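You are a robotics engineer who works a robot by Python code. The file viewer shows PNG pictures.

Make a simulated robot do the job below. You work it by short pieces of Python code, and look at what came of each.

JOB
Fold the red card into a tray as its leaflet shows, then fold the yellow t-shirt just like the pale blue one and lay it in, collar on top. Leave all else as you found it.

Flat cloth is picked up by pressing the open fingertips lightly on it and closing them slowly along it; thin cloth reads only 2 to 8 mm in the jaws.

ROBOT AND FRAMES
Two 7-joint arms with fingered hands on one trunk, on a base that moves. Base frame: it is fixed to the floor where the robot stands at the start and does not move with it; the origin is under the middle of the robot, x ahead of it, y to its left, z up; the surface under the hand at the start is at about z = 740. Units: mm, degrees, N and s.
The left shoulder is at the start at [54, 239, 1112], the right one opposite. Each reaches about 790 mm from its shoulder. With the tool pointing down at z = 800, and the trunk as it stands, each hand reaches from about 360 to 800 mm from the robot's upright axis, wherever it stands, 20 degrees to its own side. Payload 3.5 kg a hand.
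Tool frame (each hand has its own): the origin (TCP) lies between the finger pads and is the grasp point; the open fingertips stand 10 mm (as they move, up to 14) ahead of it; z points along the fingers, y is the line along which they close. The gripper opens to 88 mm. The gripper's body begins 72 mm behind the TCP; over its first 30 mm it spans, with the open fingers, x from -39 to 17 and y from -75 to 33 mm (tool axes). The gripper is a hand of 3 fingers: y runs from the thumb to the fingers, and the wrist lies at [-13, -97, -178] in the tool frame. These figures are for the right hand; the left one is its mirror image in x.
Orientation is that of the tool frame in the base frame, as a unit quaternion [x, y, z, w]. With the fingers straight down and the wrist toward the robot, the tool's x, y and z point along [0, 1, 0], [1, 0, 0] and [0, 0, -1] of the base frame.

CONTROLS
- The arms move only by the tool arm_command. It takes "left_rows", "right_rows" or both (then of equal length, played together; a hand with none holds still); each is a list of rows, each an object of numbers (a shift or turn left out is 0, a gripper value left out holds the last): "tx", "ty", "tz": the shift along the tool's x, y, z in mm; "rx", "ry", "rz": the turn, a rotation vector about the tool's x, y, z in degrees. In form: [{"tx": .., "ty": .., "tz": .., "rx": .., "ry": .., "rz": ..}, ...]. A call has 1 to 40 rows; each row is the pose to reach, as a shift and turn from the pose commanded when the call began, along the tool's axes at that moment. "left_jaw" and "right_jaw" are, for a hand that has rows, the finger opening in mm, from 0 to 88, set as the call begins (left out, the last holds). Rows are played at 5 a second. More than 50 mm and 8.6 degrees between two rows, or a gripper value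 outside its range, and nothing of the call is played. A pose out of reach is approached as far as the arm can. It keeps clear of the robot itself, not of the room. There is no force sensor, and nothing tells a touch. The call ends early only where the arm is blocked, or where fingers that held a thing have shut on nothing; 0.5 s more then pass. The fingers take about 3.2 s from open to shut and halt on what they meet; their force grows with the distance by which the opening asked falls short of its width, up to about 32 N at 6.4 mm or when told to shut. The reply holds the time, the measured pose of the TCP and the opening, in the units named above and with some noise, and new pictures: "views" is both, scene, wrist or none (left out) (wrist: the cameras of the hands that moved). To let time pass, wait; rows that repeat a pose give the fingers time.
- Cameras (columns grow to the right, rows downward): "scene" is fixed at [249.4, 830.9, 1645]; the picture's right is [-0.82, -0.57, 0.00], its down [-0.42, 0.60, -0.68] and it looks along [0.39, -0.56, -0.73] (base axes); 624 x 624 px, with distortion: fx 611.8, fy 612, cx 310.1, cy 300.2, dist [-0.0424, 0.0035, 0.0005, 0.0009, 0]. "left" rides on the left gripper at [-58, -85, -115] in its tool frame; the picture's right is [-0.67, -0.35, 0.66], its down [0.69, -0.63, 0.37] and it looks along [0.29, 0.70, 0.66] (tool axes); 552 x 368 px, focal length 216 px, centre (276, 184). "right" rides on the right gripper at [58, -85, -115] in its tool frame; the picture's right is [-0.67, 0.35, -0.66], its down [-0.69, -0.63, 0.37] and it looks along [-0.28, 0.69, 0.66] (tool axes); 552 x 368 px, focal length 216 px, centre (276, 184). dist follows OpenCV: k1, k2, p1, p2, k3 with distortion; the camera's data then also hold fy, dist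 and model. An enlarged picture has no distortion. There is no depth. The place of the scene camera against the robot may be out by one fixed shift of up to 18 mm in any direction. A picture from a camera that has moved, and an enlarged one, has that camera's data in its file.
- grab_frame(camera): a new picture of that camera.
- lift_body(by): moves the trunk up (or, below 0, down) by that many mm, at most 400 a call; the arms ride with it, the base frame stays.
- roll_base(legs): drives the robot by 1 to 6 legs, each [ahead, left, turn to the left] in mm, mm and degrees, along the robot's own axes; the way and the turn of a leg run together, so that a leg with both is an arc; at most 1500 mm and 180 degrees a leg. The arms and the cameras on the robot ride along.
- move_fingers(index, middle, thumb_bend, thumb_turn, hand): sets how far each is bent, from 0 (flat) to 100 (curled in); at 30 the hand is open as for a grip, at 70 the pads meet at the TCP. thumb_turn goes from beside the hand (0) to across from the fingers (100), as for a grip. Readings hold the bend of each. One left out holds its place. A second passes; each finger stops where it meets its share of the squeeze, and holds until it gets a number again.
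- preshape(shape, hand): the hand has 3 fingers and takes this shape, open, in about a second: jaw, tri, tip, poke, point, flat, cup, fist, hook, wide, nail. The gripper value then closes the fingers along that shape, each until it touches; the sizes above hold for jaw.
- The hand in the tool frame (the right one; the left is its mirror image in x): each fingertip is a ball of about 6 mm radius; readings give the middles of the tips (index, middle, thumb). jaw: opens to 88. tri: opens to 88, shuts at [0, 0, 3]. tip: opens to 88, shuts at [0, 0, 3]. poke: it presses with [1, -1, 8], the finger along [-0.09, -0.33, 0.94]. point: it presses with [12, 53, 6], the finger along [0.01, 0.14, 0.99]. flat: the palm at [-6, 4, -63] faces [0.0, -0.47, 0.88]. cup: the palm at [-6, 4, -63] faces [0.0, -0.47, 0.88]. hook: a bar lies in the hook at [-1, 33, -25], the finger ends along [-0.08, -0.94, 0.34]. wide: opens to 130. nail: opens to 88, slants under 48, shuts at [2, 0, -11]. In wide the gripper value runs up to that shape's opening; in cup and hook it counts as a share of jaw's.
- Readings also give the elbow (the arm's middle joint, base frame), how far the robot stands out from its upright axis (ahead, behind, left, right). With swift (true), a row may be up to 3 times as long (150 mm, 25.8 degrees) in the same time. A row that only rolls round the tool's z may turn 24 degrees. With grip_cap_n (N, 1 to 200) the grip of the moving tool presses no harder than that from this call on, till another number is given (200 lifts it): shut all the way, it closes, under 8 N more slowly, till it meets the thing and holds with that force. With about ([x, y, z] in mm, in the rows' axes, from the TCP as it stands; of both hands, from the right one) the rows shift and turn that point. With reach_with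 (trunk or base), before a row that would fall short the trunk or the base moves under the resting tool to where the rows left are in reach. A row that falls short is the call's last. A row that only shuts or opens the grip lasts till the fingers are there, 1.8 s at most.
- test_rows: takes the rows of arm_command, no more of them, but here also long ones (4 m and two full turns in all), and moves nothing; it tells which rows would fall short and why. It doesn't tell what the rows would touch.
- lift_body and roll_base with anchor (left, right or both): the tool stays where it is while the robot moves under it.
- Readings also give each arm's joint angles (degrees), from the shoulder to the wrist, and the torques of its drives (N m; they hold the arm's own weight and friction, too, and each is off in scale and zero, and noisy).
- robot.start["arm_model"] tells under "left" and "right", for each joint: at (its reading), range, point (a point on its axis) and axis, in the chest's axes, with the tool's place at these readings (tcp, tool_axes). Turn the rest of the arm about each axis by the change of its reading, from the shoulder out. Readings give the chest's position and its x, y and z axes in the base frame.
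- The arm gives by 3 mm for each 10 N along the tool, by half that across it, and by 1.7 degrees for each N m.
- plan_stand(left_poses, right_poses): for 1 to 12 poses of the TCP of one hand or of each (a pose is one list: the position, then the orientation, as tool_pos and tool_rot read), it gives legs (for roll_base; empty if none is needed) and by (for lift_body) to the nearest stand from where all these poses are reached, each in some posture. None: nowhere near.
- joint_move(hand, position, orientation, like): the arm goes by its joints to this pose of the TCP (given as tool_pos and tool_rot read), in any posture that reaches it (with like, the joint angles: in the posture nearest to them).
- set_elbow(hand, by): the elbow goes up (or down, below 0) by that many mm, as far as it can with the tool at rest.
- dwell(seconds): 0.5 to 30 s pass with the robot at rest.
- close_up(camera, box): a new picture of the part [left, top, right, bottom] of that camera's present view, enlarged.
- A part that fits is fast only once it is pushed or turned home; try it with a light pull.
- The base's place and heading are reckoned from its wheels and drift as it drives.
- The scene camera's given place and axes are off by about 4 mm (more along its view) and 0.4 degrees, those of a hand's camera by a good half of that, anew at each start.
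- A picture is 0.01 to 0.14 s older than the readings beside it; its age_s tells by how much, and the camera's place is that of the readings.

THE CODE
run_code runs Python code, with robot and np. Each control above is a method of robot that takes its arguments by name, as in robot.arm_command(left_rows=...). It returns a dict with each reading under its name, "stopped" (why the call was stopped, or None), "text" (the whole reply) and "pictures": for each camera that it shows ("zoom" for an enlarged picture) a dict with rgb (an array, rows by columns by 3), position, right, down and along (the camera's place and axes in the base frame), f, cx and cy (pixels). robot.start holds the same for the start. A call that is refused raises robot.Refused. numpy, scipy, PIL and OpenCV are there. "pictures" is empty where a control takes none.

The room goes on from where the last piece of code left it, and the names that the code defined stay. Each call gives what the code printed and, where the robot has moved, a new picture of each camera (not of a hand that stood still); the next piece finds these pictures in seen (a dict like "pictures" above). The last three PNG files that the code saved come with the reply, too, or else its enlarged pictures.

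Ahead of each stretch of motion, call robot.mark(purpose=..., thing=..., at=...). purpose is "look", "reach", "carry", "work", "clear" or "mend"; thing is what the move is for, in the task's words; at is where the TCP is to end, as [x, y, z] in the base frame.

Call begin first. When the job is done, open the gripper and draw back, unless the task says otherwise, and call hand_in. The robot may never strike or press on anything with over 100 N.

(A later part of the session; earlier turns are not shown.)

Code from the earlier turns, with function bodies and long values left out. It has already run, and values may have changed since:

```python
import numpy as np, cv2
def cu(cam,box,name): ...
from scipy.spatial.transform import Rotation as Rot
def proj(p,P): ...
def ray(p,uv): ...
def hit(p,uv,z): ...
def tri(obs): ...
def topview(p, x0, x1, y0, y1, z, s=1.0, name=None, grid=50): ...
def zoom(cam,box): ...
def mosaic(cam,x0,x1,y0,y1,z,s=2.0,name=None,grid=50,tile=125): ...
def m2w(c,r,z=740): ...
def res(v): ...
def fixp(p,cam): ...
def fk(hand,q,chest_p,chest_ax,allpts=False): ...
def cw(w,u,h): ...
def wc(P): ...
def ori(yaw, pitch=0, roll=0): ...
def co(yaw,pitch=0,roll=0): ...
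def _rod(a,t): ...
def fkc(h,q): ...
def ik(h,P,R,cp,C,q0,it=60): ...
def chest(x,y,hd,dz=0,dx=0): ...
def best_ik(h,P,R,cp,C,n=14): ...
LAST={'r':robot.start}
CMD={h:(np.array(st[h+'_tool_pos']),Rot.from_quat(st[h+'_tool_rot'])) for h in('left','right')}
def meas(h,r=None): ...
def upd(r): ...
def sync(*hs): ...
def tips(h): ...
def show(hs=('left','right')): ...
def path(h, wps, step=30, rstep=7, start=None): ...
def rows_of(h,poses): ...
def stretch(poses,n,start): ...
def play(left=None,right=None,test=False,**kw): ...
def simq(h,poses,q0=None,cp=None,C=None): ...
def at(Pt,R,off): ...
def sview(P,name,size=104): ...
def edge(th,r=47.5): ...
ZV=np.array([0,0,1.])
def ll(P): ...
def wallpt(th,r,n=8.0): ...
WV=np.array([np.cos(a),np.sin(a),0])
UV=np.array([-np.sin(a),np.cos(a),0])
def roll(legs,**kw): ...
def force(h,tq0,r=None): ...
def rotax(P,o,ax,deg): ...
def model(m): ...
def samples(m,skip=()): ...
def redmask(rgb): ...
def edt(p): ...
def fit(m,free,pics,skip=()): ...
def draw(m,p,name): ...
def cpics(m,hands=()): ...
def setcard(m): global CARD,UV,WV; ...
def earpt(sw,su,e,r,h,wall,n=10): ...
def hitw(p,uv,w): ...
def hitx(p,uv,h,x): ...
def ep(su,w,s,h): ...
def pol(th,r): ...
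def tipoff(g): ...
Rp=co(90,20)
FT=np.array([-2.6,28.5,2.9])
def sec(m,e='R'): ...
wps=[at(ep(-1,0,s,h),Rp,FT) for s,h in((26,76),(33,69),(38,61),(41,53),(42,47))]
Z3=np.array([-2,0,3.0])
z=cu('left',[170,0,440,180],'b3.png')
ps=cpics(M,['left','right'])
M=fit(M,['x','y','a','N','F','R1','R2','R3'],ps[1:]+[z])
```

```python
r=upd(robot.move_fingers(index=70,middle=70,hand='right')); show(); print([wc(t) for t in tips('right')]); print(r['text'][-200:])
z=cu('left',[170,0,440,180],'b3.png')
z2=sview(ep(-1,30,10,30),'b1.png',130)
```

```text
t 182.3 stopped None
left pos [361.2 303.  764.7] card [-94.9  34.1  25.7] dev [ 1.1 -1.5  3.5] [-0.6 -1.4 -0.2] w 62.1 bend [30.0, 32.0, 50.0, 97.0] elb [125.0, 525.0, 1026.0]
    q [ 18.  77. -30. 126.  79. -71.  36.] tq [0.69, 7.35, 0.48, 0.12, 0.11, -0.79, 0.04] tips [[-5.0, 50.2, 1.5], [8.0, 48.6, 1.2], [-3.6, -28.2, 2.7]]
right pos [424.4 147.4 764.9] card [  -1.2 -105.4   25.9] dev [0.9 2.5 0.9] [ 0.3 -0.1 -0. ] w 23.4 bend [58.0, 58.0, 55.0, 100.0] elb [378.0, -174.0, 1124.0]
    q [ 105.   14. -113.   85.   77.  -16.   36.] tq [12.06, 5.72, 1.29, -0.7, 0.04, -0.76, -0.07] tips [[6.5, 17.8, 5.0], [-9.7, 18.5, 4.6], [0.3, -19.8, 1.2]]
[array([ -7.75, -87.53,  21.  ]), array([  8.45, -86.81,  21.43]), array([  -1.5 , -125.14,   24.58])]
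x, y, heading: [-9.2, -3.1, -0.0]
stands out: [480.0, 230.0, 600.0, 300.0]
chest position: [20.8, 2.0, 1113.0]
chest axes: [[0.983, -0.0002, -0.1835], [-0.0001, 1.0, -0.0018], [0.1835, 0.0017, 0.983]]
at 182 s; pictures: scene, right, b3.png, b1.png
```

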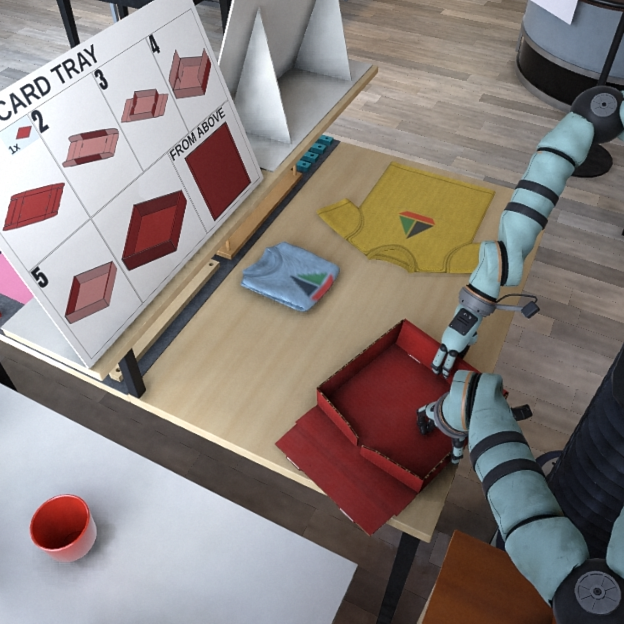

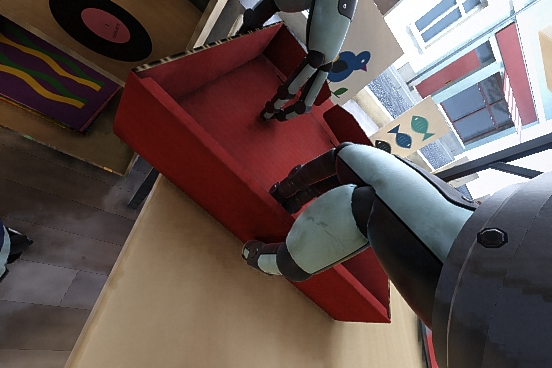

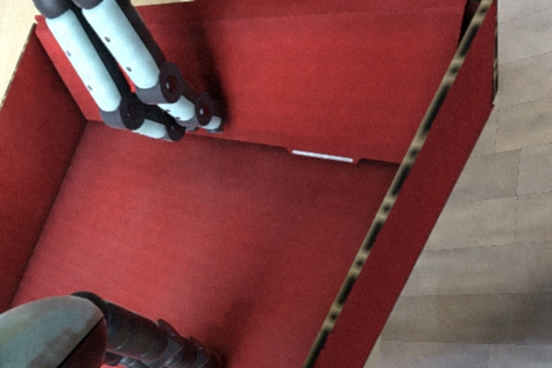

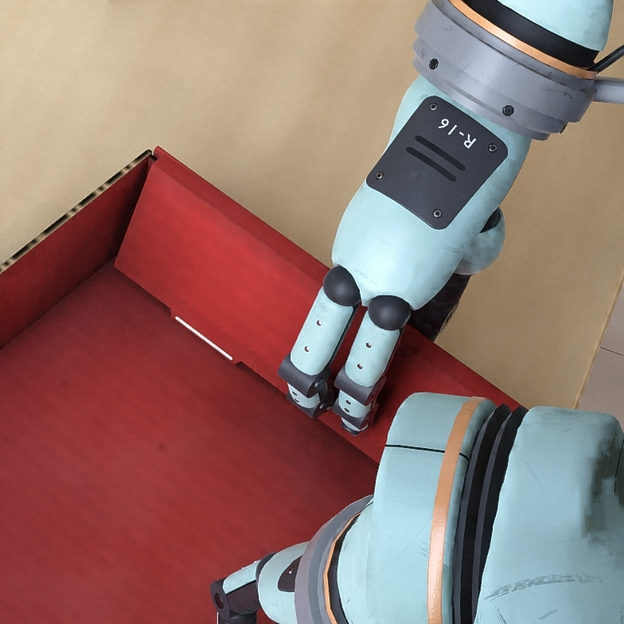

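```python
r=upd(robot.dwell(seconds=1.5)); show(['right']); print([wc(t) for t in tips('right')]); print(r['text'][-100:])
z=cu('left',[170,0,440,180],'b3.png')
M.update(R1=92,R2=80,R3=75); ps=cpics(M,['left','right']); M=fit(M,['x','y','a','N','F','R1','R2','R3'],ps[1:]+[z]); setcard(M); draw(M,ps[3],'b2.png'); print(sec(M))
z2=cu('right',[90,50,410,340],'b1.png')
```

```text
t 183.8 stopped None
right pos [424.3 147.4 764.9] card [  -1.3 -105.4   25.9] dev [0.8 2.5 0.9] [ 0.3 -0.1 -0.1] w 22.8 bend [58.0, 58.0, 55.0, 100.0] elb [378.0, -174.0, 1124.0]
    q [ 105.   14. -113.   85.   77.  -17.   36.] tq [11.77, 5.43, 1.32, -1.33, 0.02, -0.78, -0.11] tips [[4.9, 17.1, 5.6], [-9.1, 17.6, 5.7], [0.7, -20.1, 0.8]]
[array([ -6.21, -88.23,  20.4 ]), array([  7.79, -87.74,  20.32]), array([  -2.03, -125.47,   24.97])]
9, 1113.0]
chest axes: [[0.983, -0.0003, -0.1835], [-0.0001, 1.0, -0.0017], [0.1835, 0.0017, 0.983]]
{'x': 447.2, 'y': 249.4, 'a': -11.9, 'N': 91.6, 'F': 88.3, 'R1': 89.5, 'R2': 86.1, 'R3': 56.9} inl 0.13
[array([-0.4, 50.5]), array([ 6.6, 51. ]), array([34.9, 14.1])]
at 184 s; pictures: scene, b3.png, b2.png, b1.png
```

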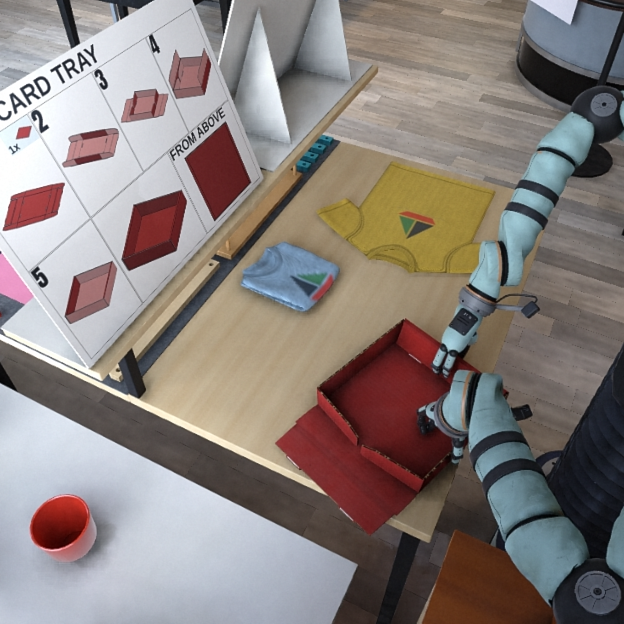

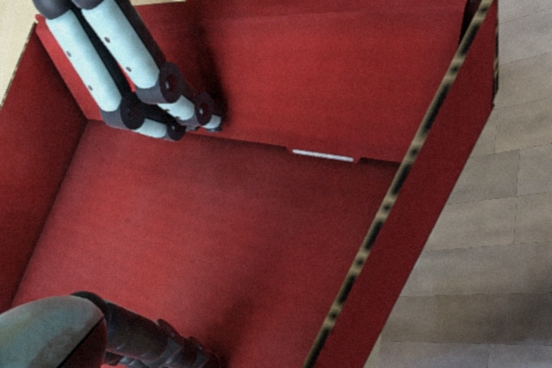

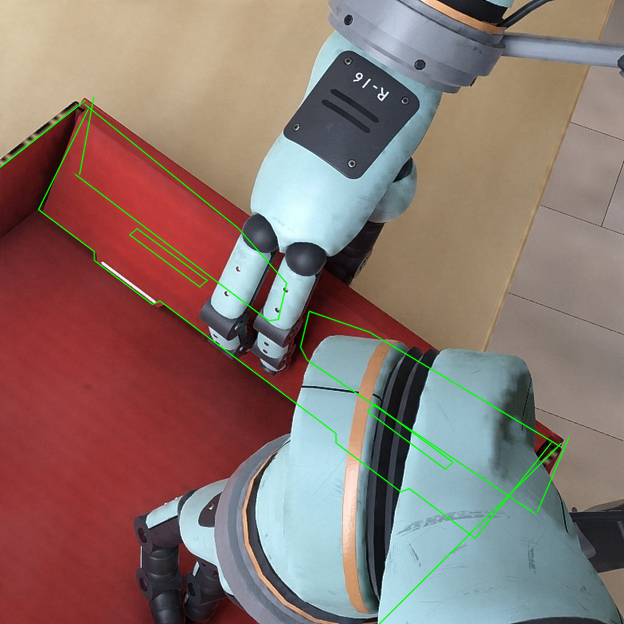

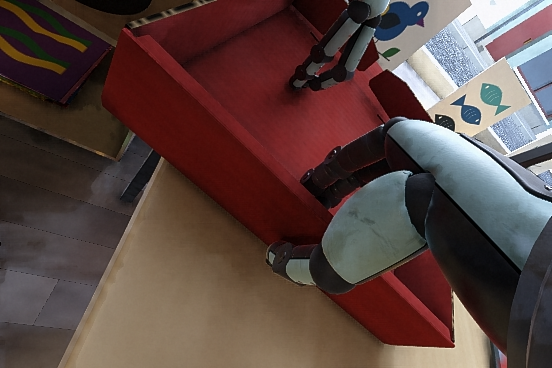

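```python
r=play(right=path('right',[at(ep(-1,0,3,21),co(90,0),Z3)],step=0.6),right_jaw=0); show(); print([wc(t) for t in tips('right')]); print(r['text'][-100:])
z=cu('left',[170,0,440,180],'b3.png')
z2=sview(ep(-1,30,10,30),'b1.png',130)
```

```text
t 186.6 stopped None
left pos [361.1 302.5 764.7] card [-95.1  34.2  25.7] dev [ 1.  -2.   3.5] [-0.5 -1.3 -0.3] w 62.1 bend [30.0, 32.0, 51.0, 97.0] elb [125.0, 525.0, 1026.0]
    q [ 18.  77. -30. 126.  79. -71.  36.] tq [0.09, 8.54, 0.64, -0.4, -0.06, -0.96, 0.01] tips [[-5.0, 50.2, 1.5], [8.0, 49.1, 1.5], [-3.6, -28.2, 2.7]]
right pos [423.4 144.8 764.7] card [  -1.7 -107.3   25.7] dev [1.  3.6 1.7] [ 0.8 -0.3  0.3] w 11.8 bend [61.0, 61.0, 65.0, 100.0] elb [379.0, -179.0, 1122.0]
    q [ 104.   15. -113.   86.   75.  -17.   37.] tq [10.7, 6.09, 0.33, -0.23, 0.11, -1.2, -0.07] tips [[4.9, 14.4, 4.1], [-9.5, 15.5, 4.1], [0.2, -10.9, 1.9]]
[array([ -6.69, -92.85,  21.79]), array([  7.7 , -91.68,  21.85]), array([  -1.87, -118.16,   23.64])]
0, 1113.0]
chest axes: [[0.983, -0.0003, -0.1834], [-0.0001, 1.0, -0.0018], [0.1834, 0.0018, 0.983]]
at 187 s; pictures: scene, right, b3.png, b1.png
```

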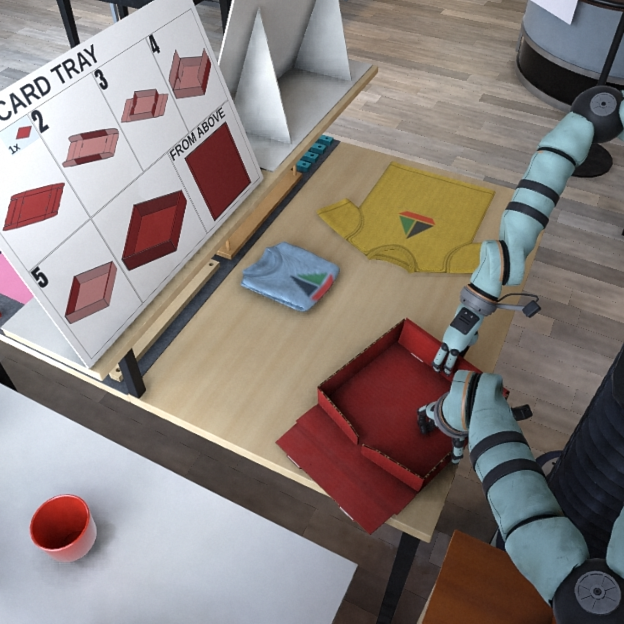

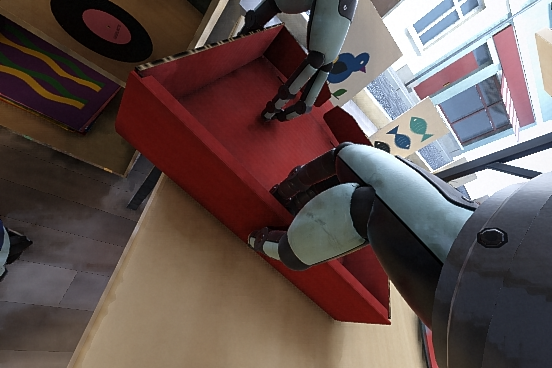

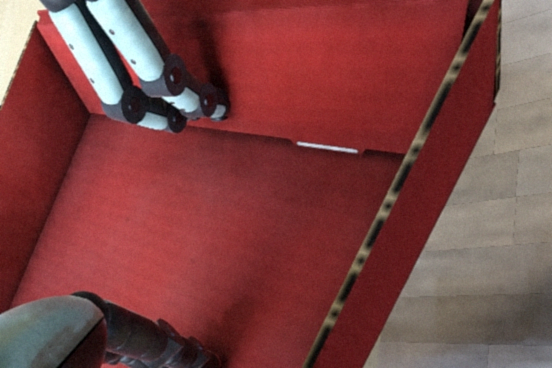

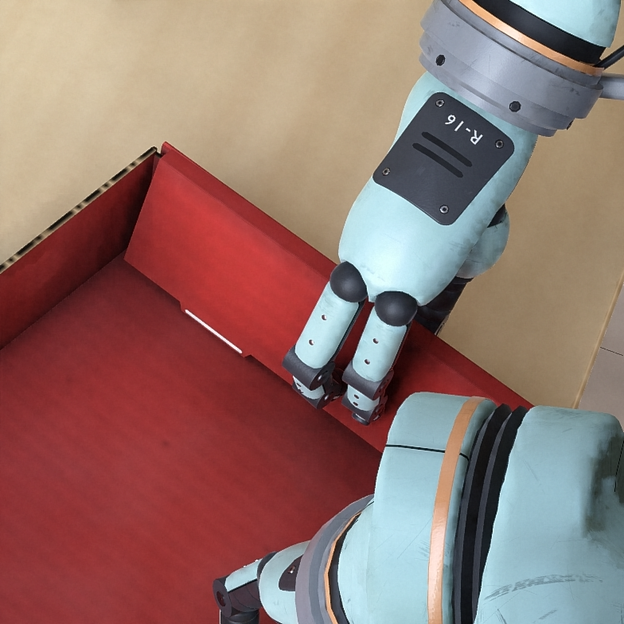

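```python
za=cu('left',[290,30,410,110],'b1.png')
zb=sview(ep(-1,85,15,25),'b2.png',60)
zc=cu('right',[105,55,225,135],'b3.png')
```

```text
at 187 s; pictures: b1.png, b2.png, b3.png
```

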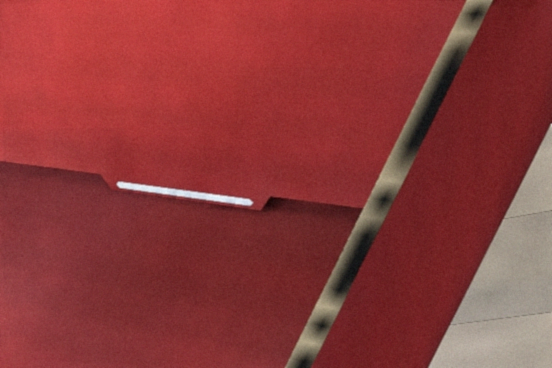

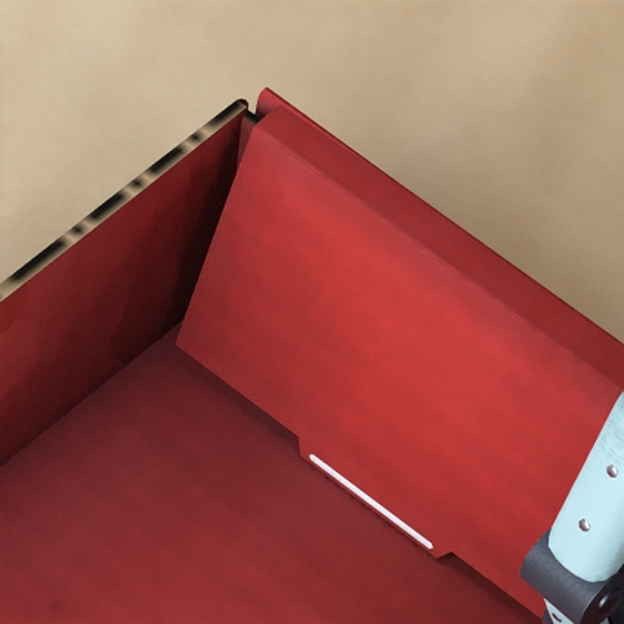

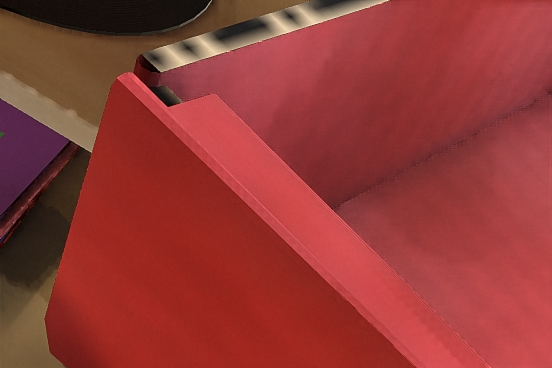

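```python
ps=cpics(M,['left','right']); M=fit(M,['x','y','a','N','F'],ps[1:],skip=('Ri','Ro1','Ro-1','NR','FR','slot1-1','slot-1-1')); setcard(M)
def sh(p,uv,w,su=-1):
    X=wc(hitw(p,uv,w)); return np.round([114-su*X[1],X[2]],1)
print('scene: outer top',sh(zb,(265,88),113),'strip',sh(zb,(283,107),110),sh(zb,(255,124),110),'bottom',sh(zb,(177,343),106.6),'tab',sh(zb,(301,455),75),sh(zb,(443,558),45),'farwall top',sh(zb,(246,102),115))
print('left: tab',sh(za,(110,190),-45),sh(za,(262,210),-75),'edge',sh(za,(100,173),-43),sh(za,(271,197),-77))
print('right: outer top',sh(zc,(122,74),-113),'strip',sh(zc,(168,107),-110),sh(zc,(218,95),-110),'bottom',sh(zc,(46,322),-113),'nearwall',sh(zc,(140,57),-115))
```

```text
{'x': 446.9, 'y': 248.3, 'a': -12.1, 'N': 91.5, 'F': 88.2} inl 0.18
scene: outer top [ 4.9 54.9] strip [ 2.8 50.6] [10.6 52.2] bottom [28.4  8.8] tab [30.9  7.8] [26.7  2.8] farwall top [ 7.1 51.2]
left: tab [30.1  4.2] [28.9  2.6] edge [28.5  6.6] [28.   5.4]
right: outer top [ 0.6 48.5] strip [ 4.3 45.8] [11.8 44.8] bottom [1.1 2.5] nearwall [ 5.5 47. ]
at 187 s; pictures: 536_zoom.png, 537_zoom.png, 538_zoom.png
```

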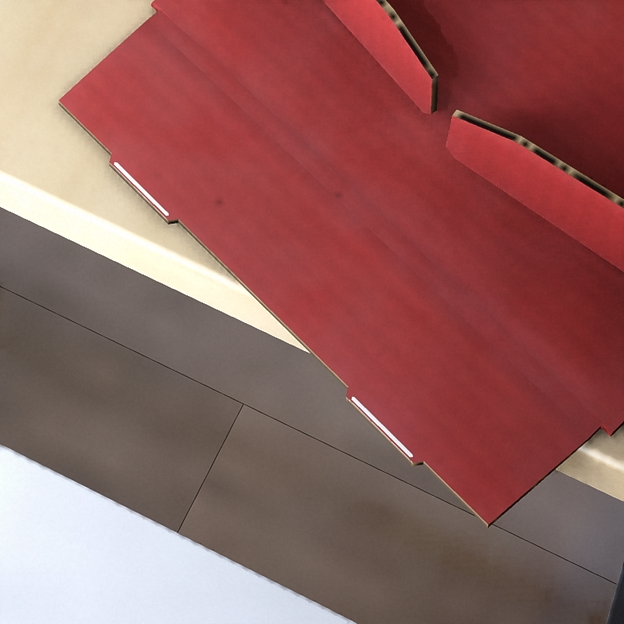

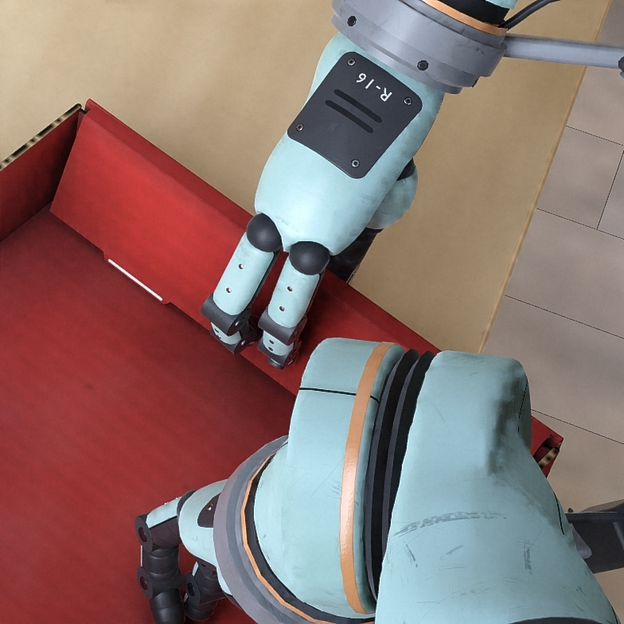

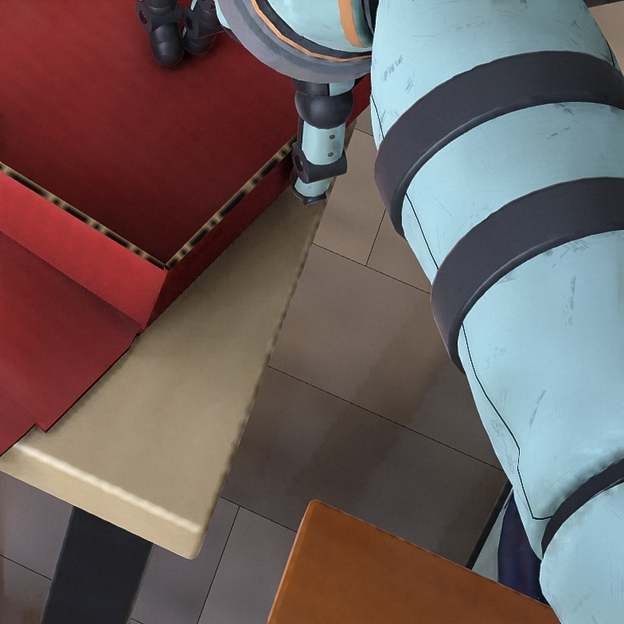

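```python
P0,R0c=CMD['right']; piv=P0+R0c.apply([0,-5,3])
def rock(p,du=0,dz=0):
    R=Rot.from_rotvec(np.radians(p)*WV)   # + raises the +u side
    return (piv+R.apply(P0-piv)+UV*du+ZV*dz,R*R0c)
print(rock(10)[1].as_matrix()[:,1])
pr=[rock(p,0,dz) for p,dz in((3,0.2),(6,0.4),(9,0.6),(12,0.8),(15,1),(15,1))]
robot.mark(purpose='work',thing='red card right inner wall',at=[float(x) for x in pr[-1][0]])
r=play(right=pr,right_jaw=0); show(); print([wc(t) for t in tips('right')]); print(r['text'][-100:])
za=cu('left',[170,0,440,180],'b1.png')
zb=sview(ep(-1,85,15,25),'b2.png',60)
```

```text
[0.2  0.96 0.17]
t 188.2 stopped None
left pos [361.7 302.4 765. ] card [-94.7  35.   26. ] dev [ 1.6 -2.1  3.8] [-0.4 -1.4 -0.2] w 62.1 bend [30.0, 32.0, 51.0, 97.0] elb [125.0, 526.0, 1026.0]
    q [ 18.  77. -30. 127.  79. -71.  36.] tq [-0.04, 7.35, 0.21, -0.07, 0.21, -0.71, 0.04] tips [[-5.0, 50.2, 1.5], [7.8, 48.5, 0.7], [-3.6, -28.2, 2.7]]
right pos [422.8 140.9 763.6] card [  -1.  -110.1   24.6] dev [ 0.6  0.6 -1.6] [ 0.1  0.  -0.2] w 8.1 bend [67.0, 67.0, 66.0, 100.0] elb [372.0, -254.0, 1040.0]
    q [ 85.  25. -97.  92.  46. -19.  44.] tq [14.44, 2.21, 8.1, 1.69, -0.19, 1.16, 0.12] tips [[4.9, 9.0, 2.6], [-10.3, 9.4, 2.5], [-0.6, -4.9, 0.2]]
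[array([  -5.95, -100.7 ,   24.44]), array([   9.25, -100.32,   24.65]), array([  -0.43, -114.74,   23.13])]
, 1112.3]
chest axes: [[0.9827, -0.0002, -0.1851], [0.0001, 1.0, -0.0005], [0.1851, 0.0005, 0.9827]]
at 188 s; pictures: scene, right, b1.png, b2.png
```

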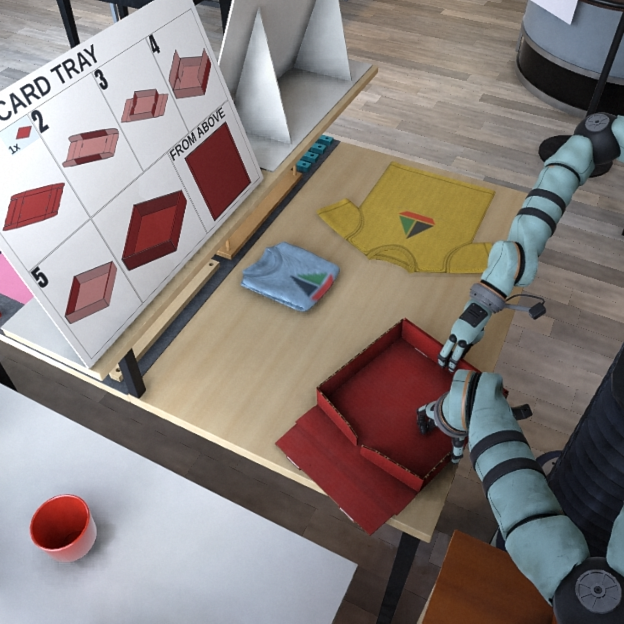

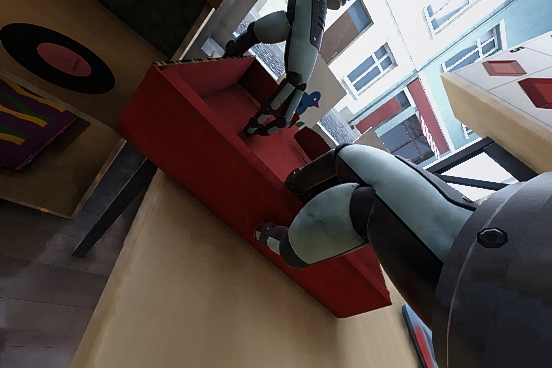

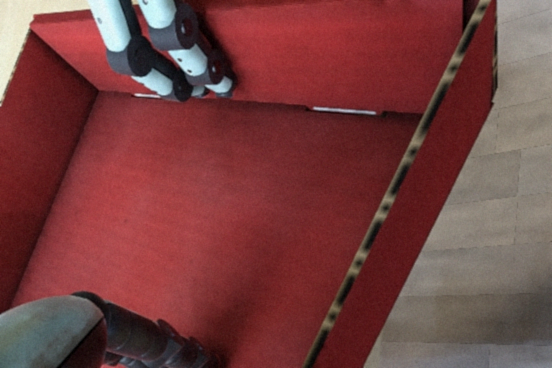

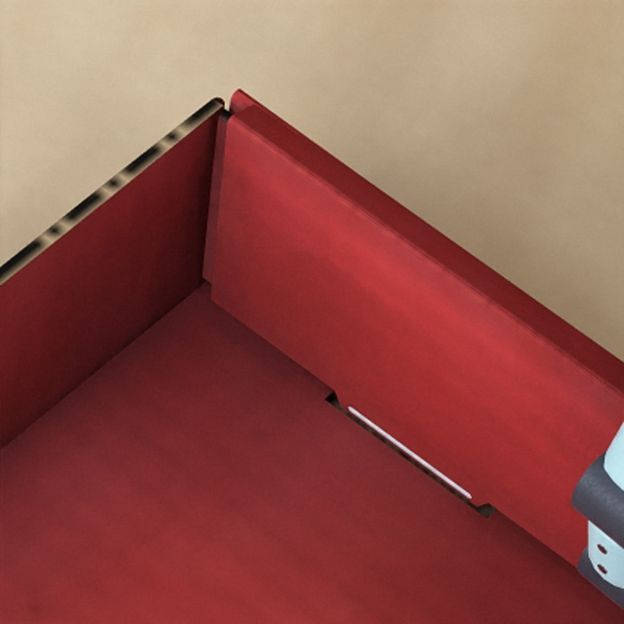

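```python
print(LAST['r']['text'][:0],[k for k in LAST['r'] if k not in robot.start])
pr=[rock(p,0,dz) for p,dz in((12,0),(9,-1),(6,-2),(3,-3),(1,-3.5),(0,-3.5))]
robot.mark(purpose='work',thing='red card right inner wall tabs',at=[float(x) for x in pr[-1][0]])
r=play(right=pr,right_jaw=0); show(); print([wc(t) for t in tips('right')]); print([k for k in r if k not in robot.start])
za=cu('left',[290,20,410,100],'b1.png')
zb=sview(ep(-1,85,15,25),'b2.png',60)
```

```text
["left joints allow a turn about the tool's z of", "right joints allow a turn about the tool's z of", 'stopped in row 6 (left hand)']
t 189.6 stopped None
left pos [361.1 302.6 764.7] card [-95.3  35.1  25.7] dev [ 1.  -1.9  3.5] [-0.4 -1.4 -0.2] w 62.1 bend [30.0, 32.0, 51.0, 97.0] elb [125.0, 525.0, 1026.0]
    q [ 18.  77. -30. 126.  79. -71.  36.] tq [0.42, 7.74, 0.3, 0.19, 0.28, -0.78, 0.02] tips [[-5.0, 50.2, 1.5], [8.3, 49.2, 0.3], [-3.6, -28.2, 2.7]]
right pos [422.9 142.5 762.7] card [  -1.3 -108.5   23.7] dev [0.5 1.3 3.2] [ 0.8 -0.1 -0.1] w 7.5 bend [69.0, 68.0, 66.0, 100.0] elb [377.9, -173.0, 1128.0]
    q [ 106.   14. -115.   86.   73.  -14.   41.] tq [11.65, 2.52, 2.59, -1.06, 0.08, 0.15, 0.02] tips [[4.8, 7.6, 2.6], [-9.2, 9.7, 1.5], [-0.7, -7.4, 0.7]]
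[array([  -6.1 , -100.86,   21.21]), array([  7.89, -98.73,  22.32]), array([  -0.56, -115.86,   22.9 ])]
["right joints allow a turn about the tool's z of"]
at 190 s; pictures: scene, right, b1.png, b2.png
```

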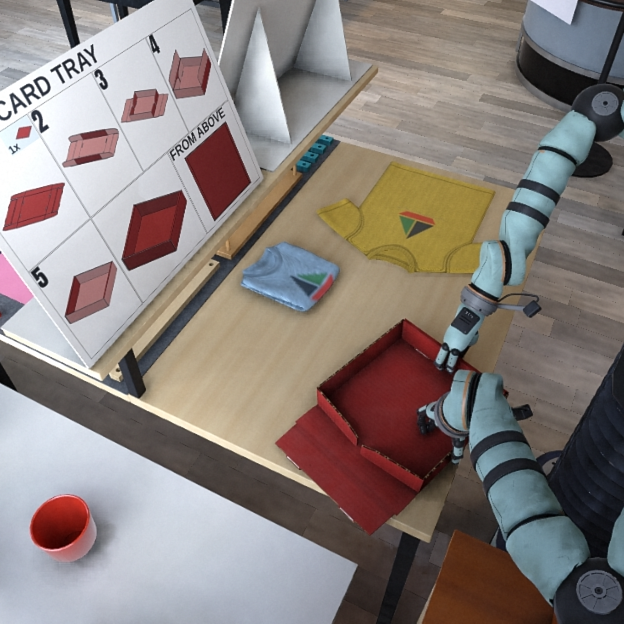

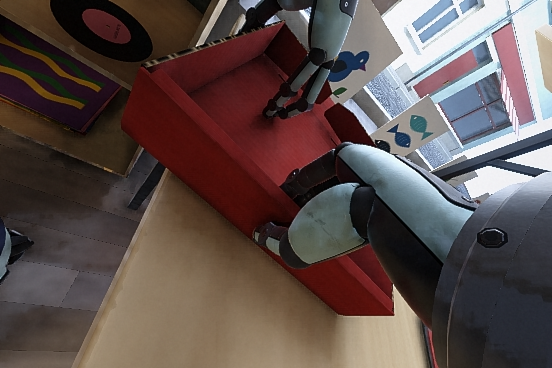

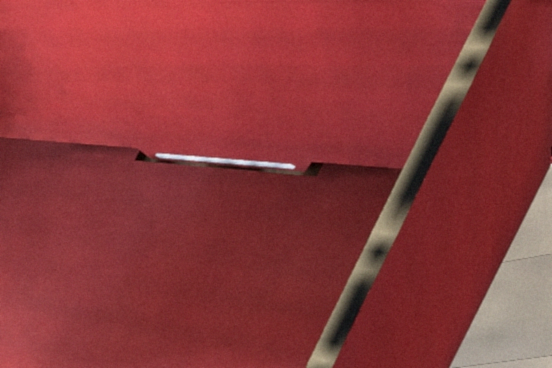

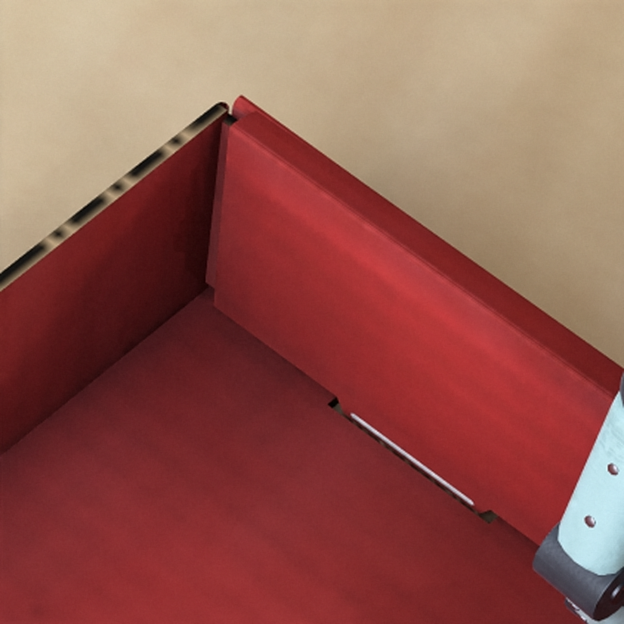

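```python
robot.mark(purpose='clear',thing='red card right end wall',at=[float(x) for x in cw(0,-100,85)])
Pr,Rr_=meas('right'); Pl,Rl_=meas('left')
r=play(right=path('right',[(Pr+[0,0,-1],None)])*3,left=path('left',[(Pl+[0,0,1],None)])*3,right_jaw=50,left_jaw=88)
pr=path('right',[(cw(-1,-108,45),co(90),10),(cw(-1,-104,80),co(86),18),(cw(-55,-60,95),co(55),20)])
pl=path('left',[(Pl+[0,0,22]-WV*2,None,10),(Pl+[0,0,55]-WV*2,co(-25,-14),18),(cw(-135,150,95),co(-50,0),25)])
r=play(right=pr,left=pl,right_jaw=88); show()
M.update(R1=90,R2=90,R3=90,NR=90,FR=90,N=87,F=87); ps=cpics(M,['left','right']); M=fit(M,['x','y','a','N','F','NL','FL'],ps[1:],skip=('NR','FR')); setcard(M); draw(M,ps[0],'b1.png')
zb=sview(ep(-1,20,10,25),'b2.png',150)
```

```text
t 194.5 stopped None
left pos [344.9 423.3 832.8] card [-136.4  149.7   93.8] dev [-1.5  0.  -1.2] [ 0.1 -0.2 -0. ] w 87.0 bend [33.0, 30.0, 30.0, 97.0] elb [35.0, 542.0, 1102.0]
    q [-23.  87.  14. 109. 136. -61. -51.] tq [2.14, 8.82, 4.86, 1.03, 0.33, 0.29, 0.09] tips [[-5.9, 46.5, 2.7], [9.5, 50.3, 2.5], [-0.3, -50.0, 0.9]]
right pos [380.8 201.9 834.1] card [-54.9 -59.2  95.1] dev [0.3 0.7 0.1] [ 0.4  0.1 -0.1] w 88.3 bend [30.0, 30.0, 33.0, 97.0] elb [361.0, -123.0, 1155.0]
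    q [ 112.    7. -101.   94.   68.  -60.  107.] tq [11.55, 4.04, 5.17, -1.39, -0.22, 0.1, 0.0] tips [[4.9, 49.4, 2.6], [-9.4, 50.6, 4.3], [0.1, -50.5, 0.5]]
{'x': 454.7, 'y': 247.8, 'a': -11.1, 'N': 77.1, 'F': 90.2, 'NL': 77.3, 'FL': 83.9} inl 0.18
at 194 s; pictures: scene, right, left, b1.png, b2.png
```

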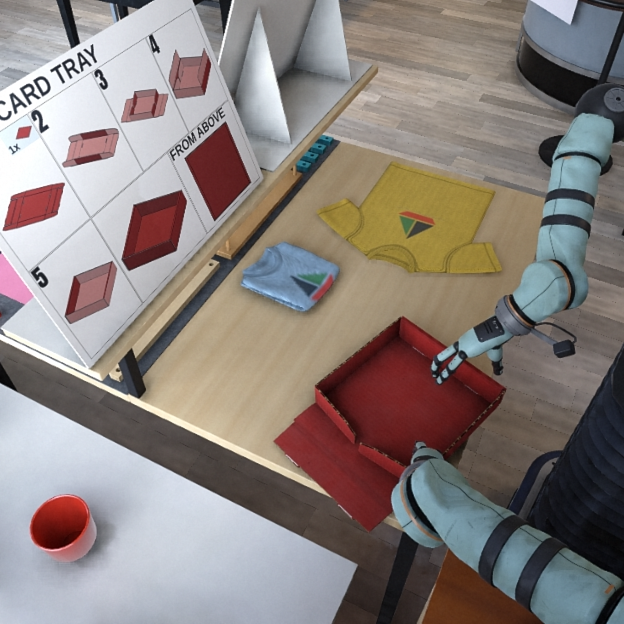

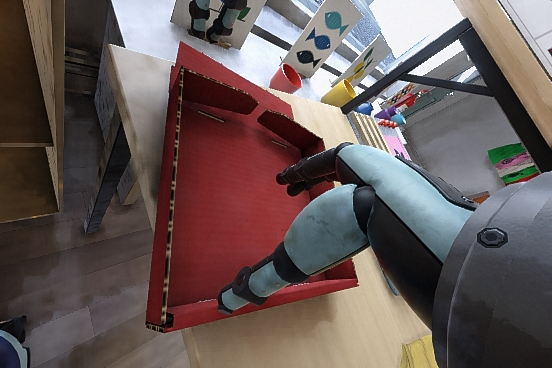

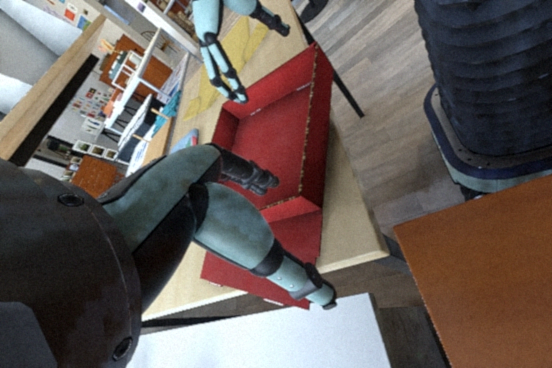

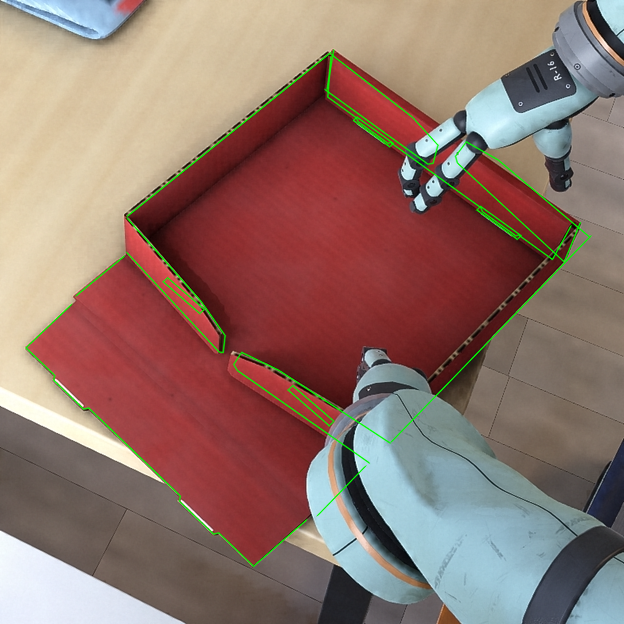

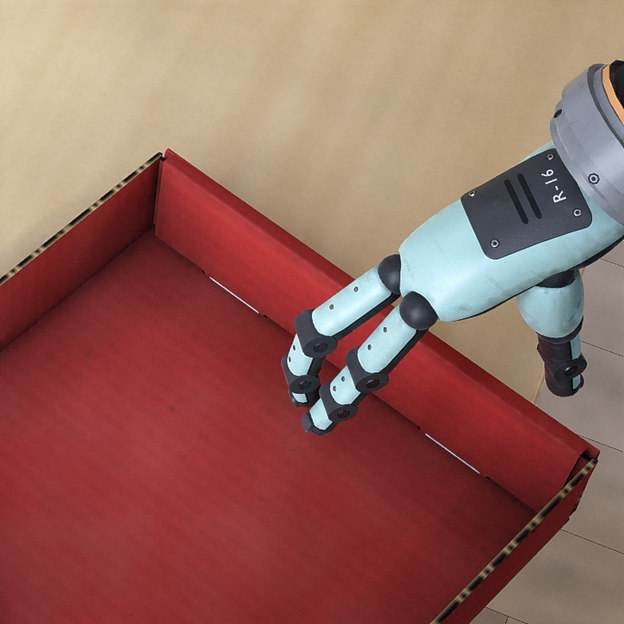

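```python
M.update(N=88,NL=83); 
robot.mark(purpose='reach',thing='red card left end wall',at=[float(x) for x in ep(1,-85,-95,10)])
r=roll([[65,0,0]]); r=upd(robot.preshape(shape='nail',hand='left')); sync()
ps=cpics(M,['left','right']); M=fit(M,['x','y','a','N','F','NL','FL'],ps[1:],skip=('NR','FR')); setcard(M)
Rt=co(-75,8); THL=np.array([-0.8,-26.8,-12.0])
pl=path('left',[at(ep(1,-85,-110,65),co(-68,5),THL)+(14,),at(ep(1,-85,-124,18),Rt,THL)+(10,)])
pr=path('right',[(cw(0,-35,70),co(45,1),12),(cw(0,-35,25),co(45,1),15),(cw(0,-35,14),co(45,1),6),(cw(0,-35,7.5),co(45,1),2.5)])
print(ll(ep(1,-85,-102,0)),ll(ep(1,-85,-90,0)))
t=play(left=pl,right=pr,test=True)
r=play(left=pl,right=pr,left_jaw=40)
r=upd(robot.move_fingers(index=92,hand='left')); show(); print([wc(t) for t in tips('left')])
ps=cpics(M,['left','right']); M=fit(M,['x','y','a','N','F','NL','FL'],ps[1:],skip=('NR','FR')); setcard(M); draw(M,ps[0],'b1.png'); draw(M,ps[-1],'b2.png')
```

```text
base [55.5, -1.3, -0.1] None
{'x': 454.6, 'y': 247.5, 'a': -11.0, 'N': 87.1, 'F': 90.4, 'NL': 79.6, 'FL': 83.8} inl 0.18
[103.61  31.08] [99.74 19.72]
every row is in reach
left fingertips at the last pose, as now bent (base frame): [[424.0, 420.0, 755.0], [427.0, 477.0, 786.0], [418.0, 518.0, 742.0]]
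right fingertips at the last pose, as now bent (base frame): [[487.0, 244.0, 746.0], [496.0, 233.0, 744.0], [408.0, 184.0, 745.0]]
t 201.7 stopped None
left pos [421.1 468.9 749.9] card [-75.2 210.9  10.9] dev [ 1.7 -0.4  1.1] [-0.3 -0.1  0.2] w 12.3 bend [89.0, 93.0, 39.0, 100.0] elb [159.0, 523.0, 1005.0]
    q [  8.  72. -10.  76. 150. -97. -76.] tq [3.4, 12.09, 4.78, 1.82, 0.47, 0.19, 0.11] tips [[-4.0, -8.8, -33.3], [8.0, -3.1, -39.1], [0.1, -26.6, -12.2]]
right pos [448.1 213.3 751.2] card [  0.2 -34.8  12.2] dev [0.2 0.2 4.7] [ 0.  -0.3  0.2] w 80.9 bend [36.0, 31.0, 34.0, 98.0] elb [411.0, -116.0, 1042.0]
    q [ 92.  -1. -97.  82.  56. -72. 110.] tq [7.58, 2.13, 1.38, -0.36, 0.58, 0.29, -0.06] tips [[5.0, 41.3, 5.6], [-9.5, 48.8, 3.4], [0.3, -45.1, 2.2]]
[array([-82.64, 222.9 ,  42.59]), array([-69.8 , 221.39,  49.15]), array([-82.48, 238.05,  19.15])]
{'x': 454.7, 'y': 247.3, 'a': -11.0, 'N': 87.1, 'F': 90.6, 'NL': 80.3, 'FL': 83.7} inl 0.16
at 202 s; pictures: scene, right, left, b1.png, b2.png
```

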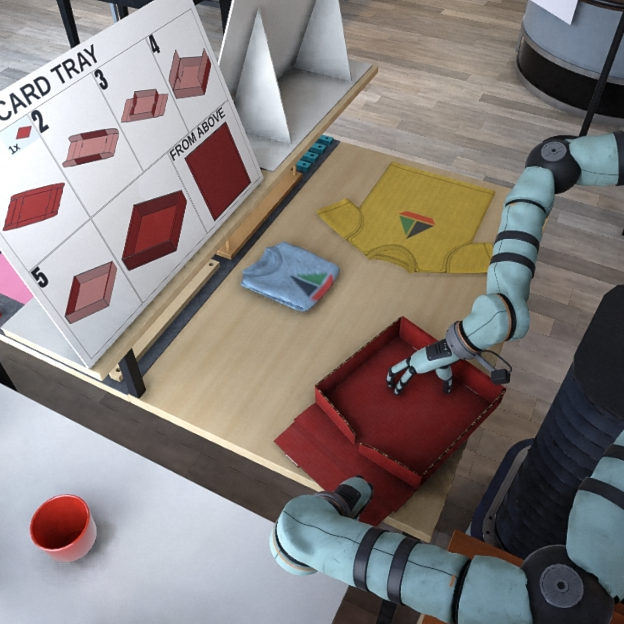

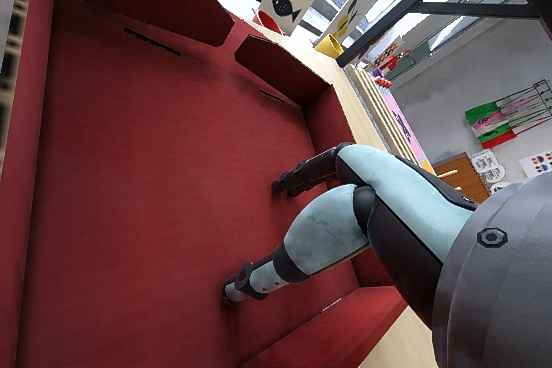

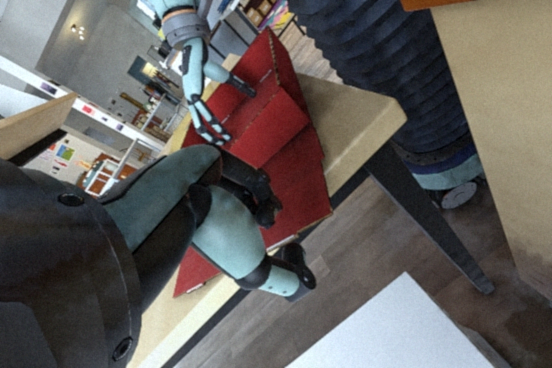

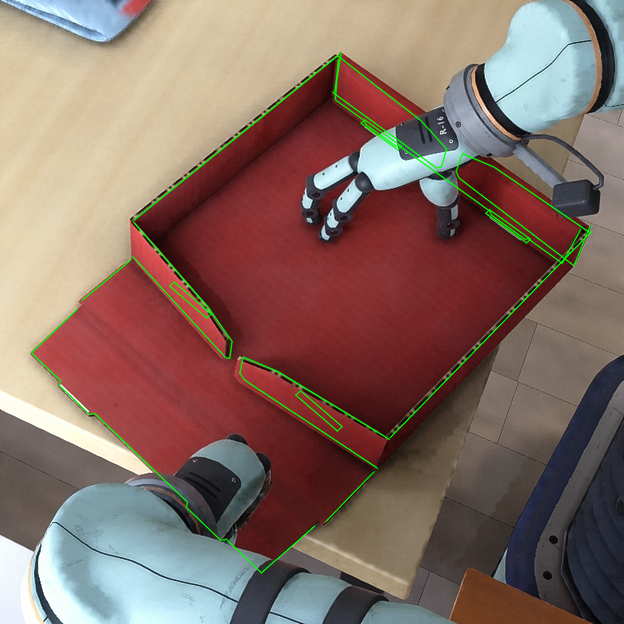

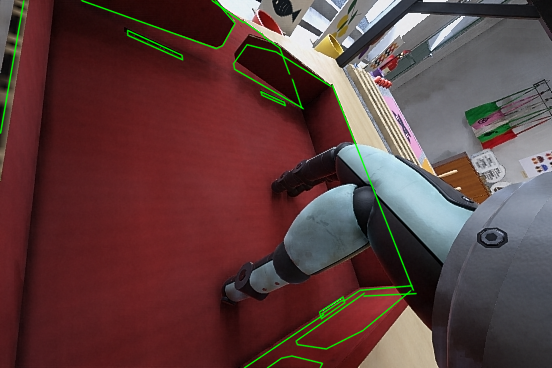

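```python
THL=np.array([0.0,-26.7,-12.1])
wps=[at(ep(1,-87,-119,-3),Rt,THL)+(12,),at(ep(1,-87,-113,-13),Rt,THL)+(10,),at(ep(1,-87,-99,-12),Rt,THL)+(7,)]
for th,rr,w in ((-1,97,-87),(6,96,-87),(14,95,-87),(24,94,-87),(35,93,-85),(46,92,-78),(56,90,-65),(66,89,-50),(76,88,-38),(84,88,-30)):
    wps.append(at(ep(1,w,*pol(th,rr)),Rt,THL))
pl=path('left',wps,step=22); t=play(left=pl,test=True)
if 'every row is in reach' in t['text']:
    robot.mark(purpose='work',thing='red card left end wall',at=[float(x) for x in wps[-1][0]])
    r=play(left=pl); show(); print([wc(t) for t in tips('left')])
    z=cu('right',[60,0,360,200],'b3.png')
    M.update(L1=83,L2=13,L3=10,NL=88,FL=88); ps=cpics(M,['left','right']); M=fit(M,['x','y','a','N','F','L1','L2','NL','FL'],ps[1:]+[z],skip=('NR','FR')); setcard(M); draw(M,ps[0],'b1.png'); print(sec(M,'L'))
```

```text
every row is in reach
left fingertips at the last pose, as now bent (base frame): [[447.0, 359.0, 852.0], [459.0, 354.0, 858.0], [450.0, 374.0, 828.0]]
t 205.5 stopped None
left pos [452.1 345.7 820.7] card [-21.3  96.1  81.7] dev [ 1.4 -0.2  1.4] [-0.3  0.1  0.2] w 14.4 bend [92.0, 93.0, 38.0, 100.0] elb [177.0, 528.0, 1030.0]
    q [ 14.  76. -13. 101. 142. -82. -56.] tq [4.75, 9.5, 5.65, 2.3, 0.82, 0.53, 0.06] tips [[-3.8, -12.2, -37.2], [6.9, -2.7, -40.3], [-1.1, -28.2, -10.9]]
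right pos [448.8 213.4 750.6] card [  0.7 -34.4  11.6] dev [0.9 0.3 4.1] [-0.  -0.4  0.1] w 80.2 bend [32.0, 31.0, 35.0, 98.0] elb [410.0, -116.0, 1042.0]
    q [ 91.  -1. -98.  81.  56. -72. 110.] tq [7.59, 0.76, 1.81, 0.06, 0.79, 0.29, -0.08] tips [[4.7, 47.6, 3.3], [-9.4, 49.0, 3.7], [0.2, -48.0, 1.5]]
[array([-29.5 , 111.96, 116.77]), array([-16.83, 106.11, 121.19]), array([-30.08, 124.29,  88.44])]
{'x': 454.6, 'y': 250.3, 'a': -11.1, 'N': 91.4, 'F': 89.7, 'L1': 86.0, 'L2': -2.2, 'NL': 88.3, 'FL': 87.1} inl 0.13
[array([-3.4, 50.4]), array([-4.1, 57.3]), array([ -1. , 103.7])]
at 206 s; pictures: scene, left, b3.png, b1.png
```

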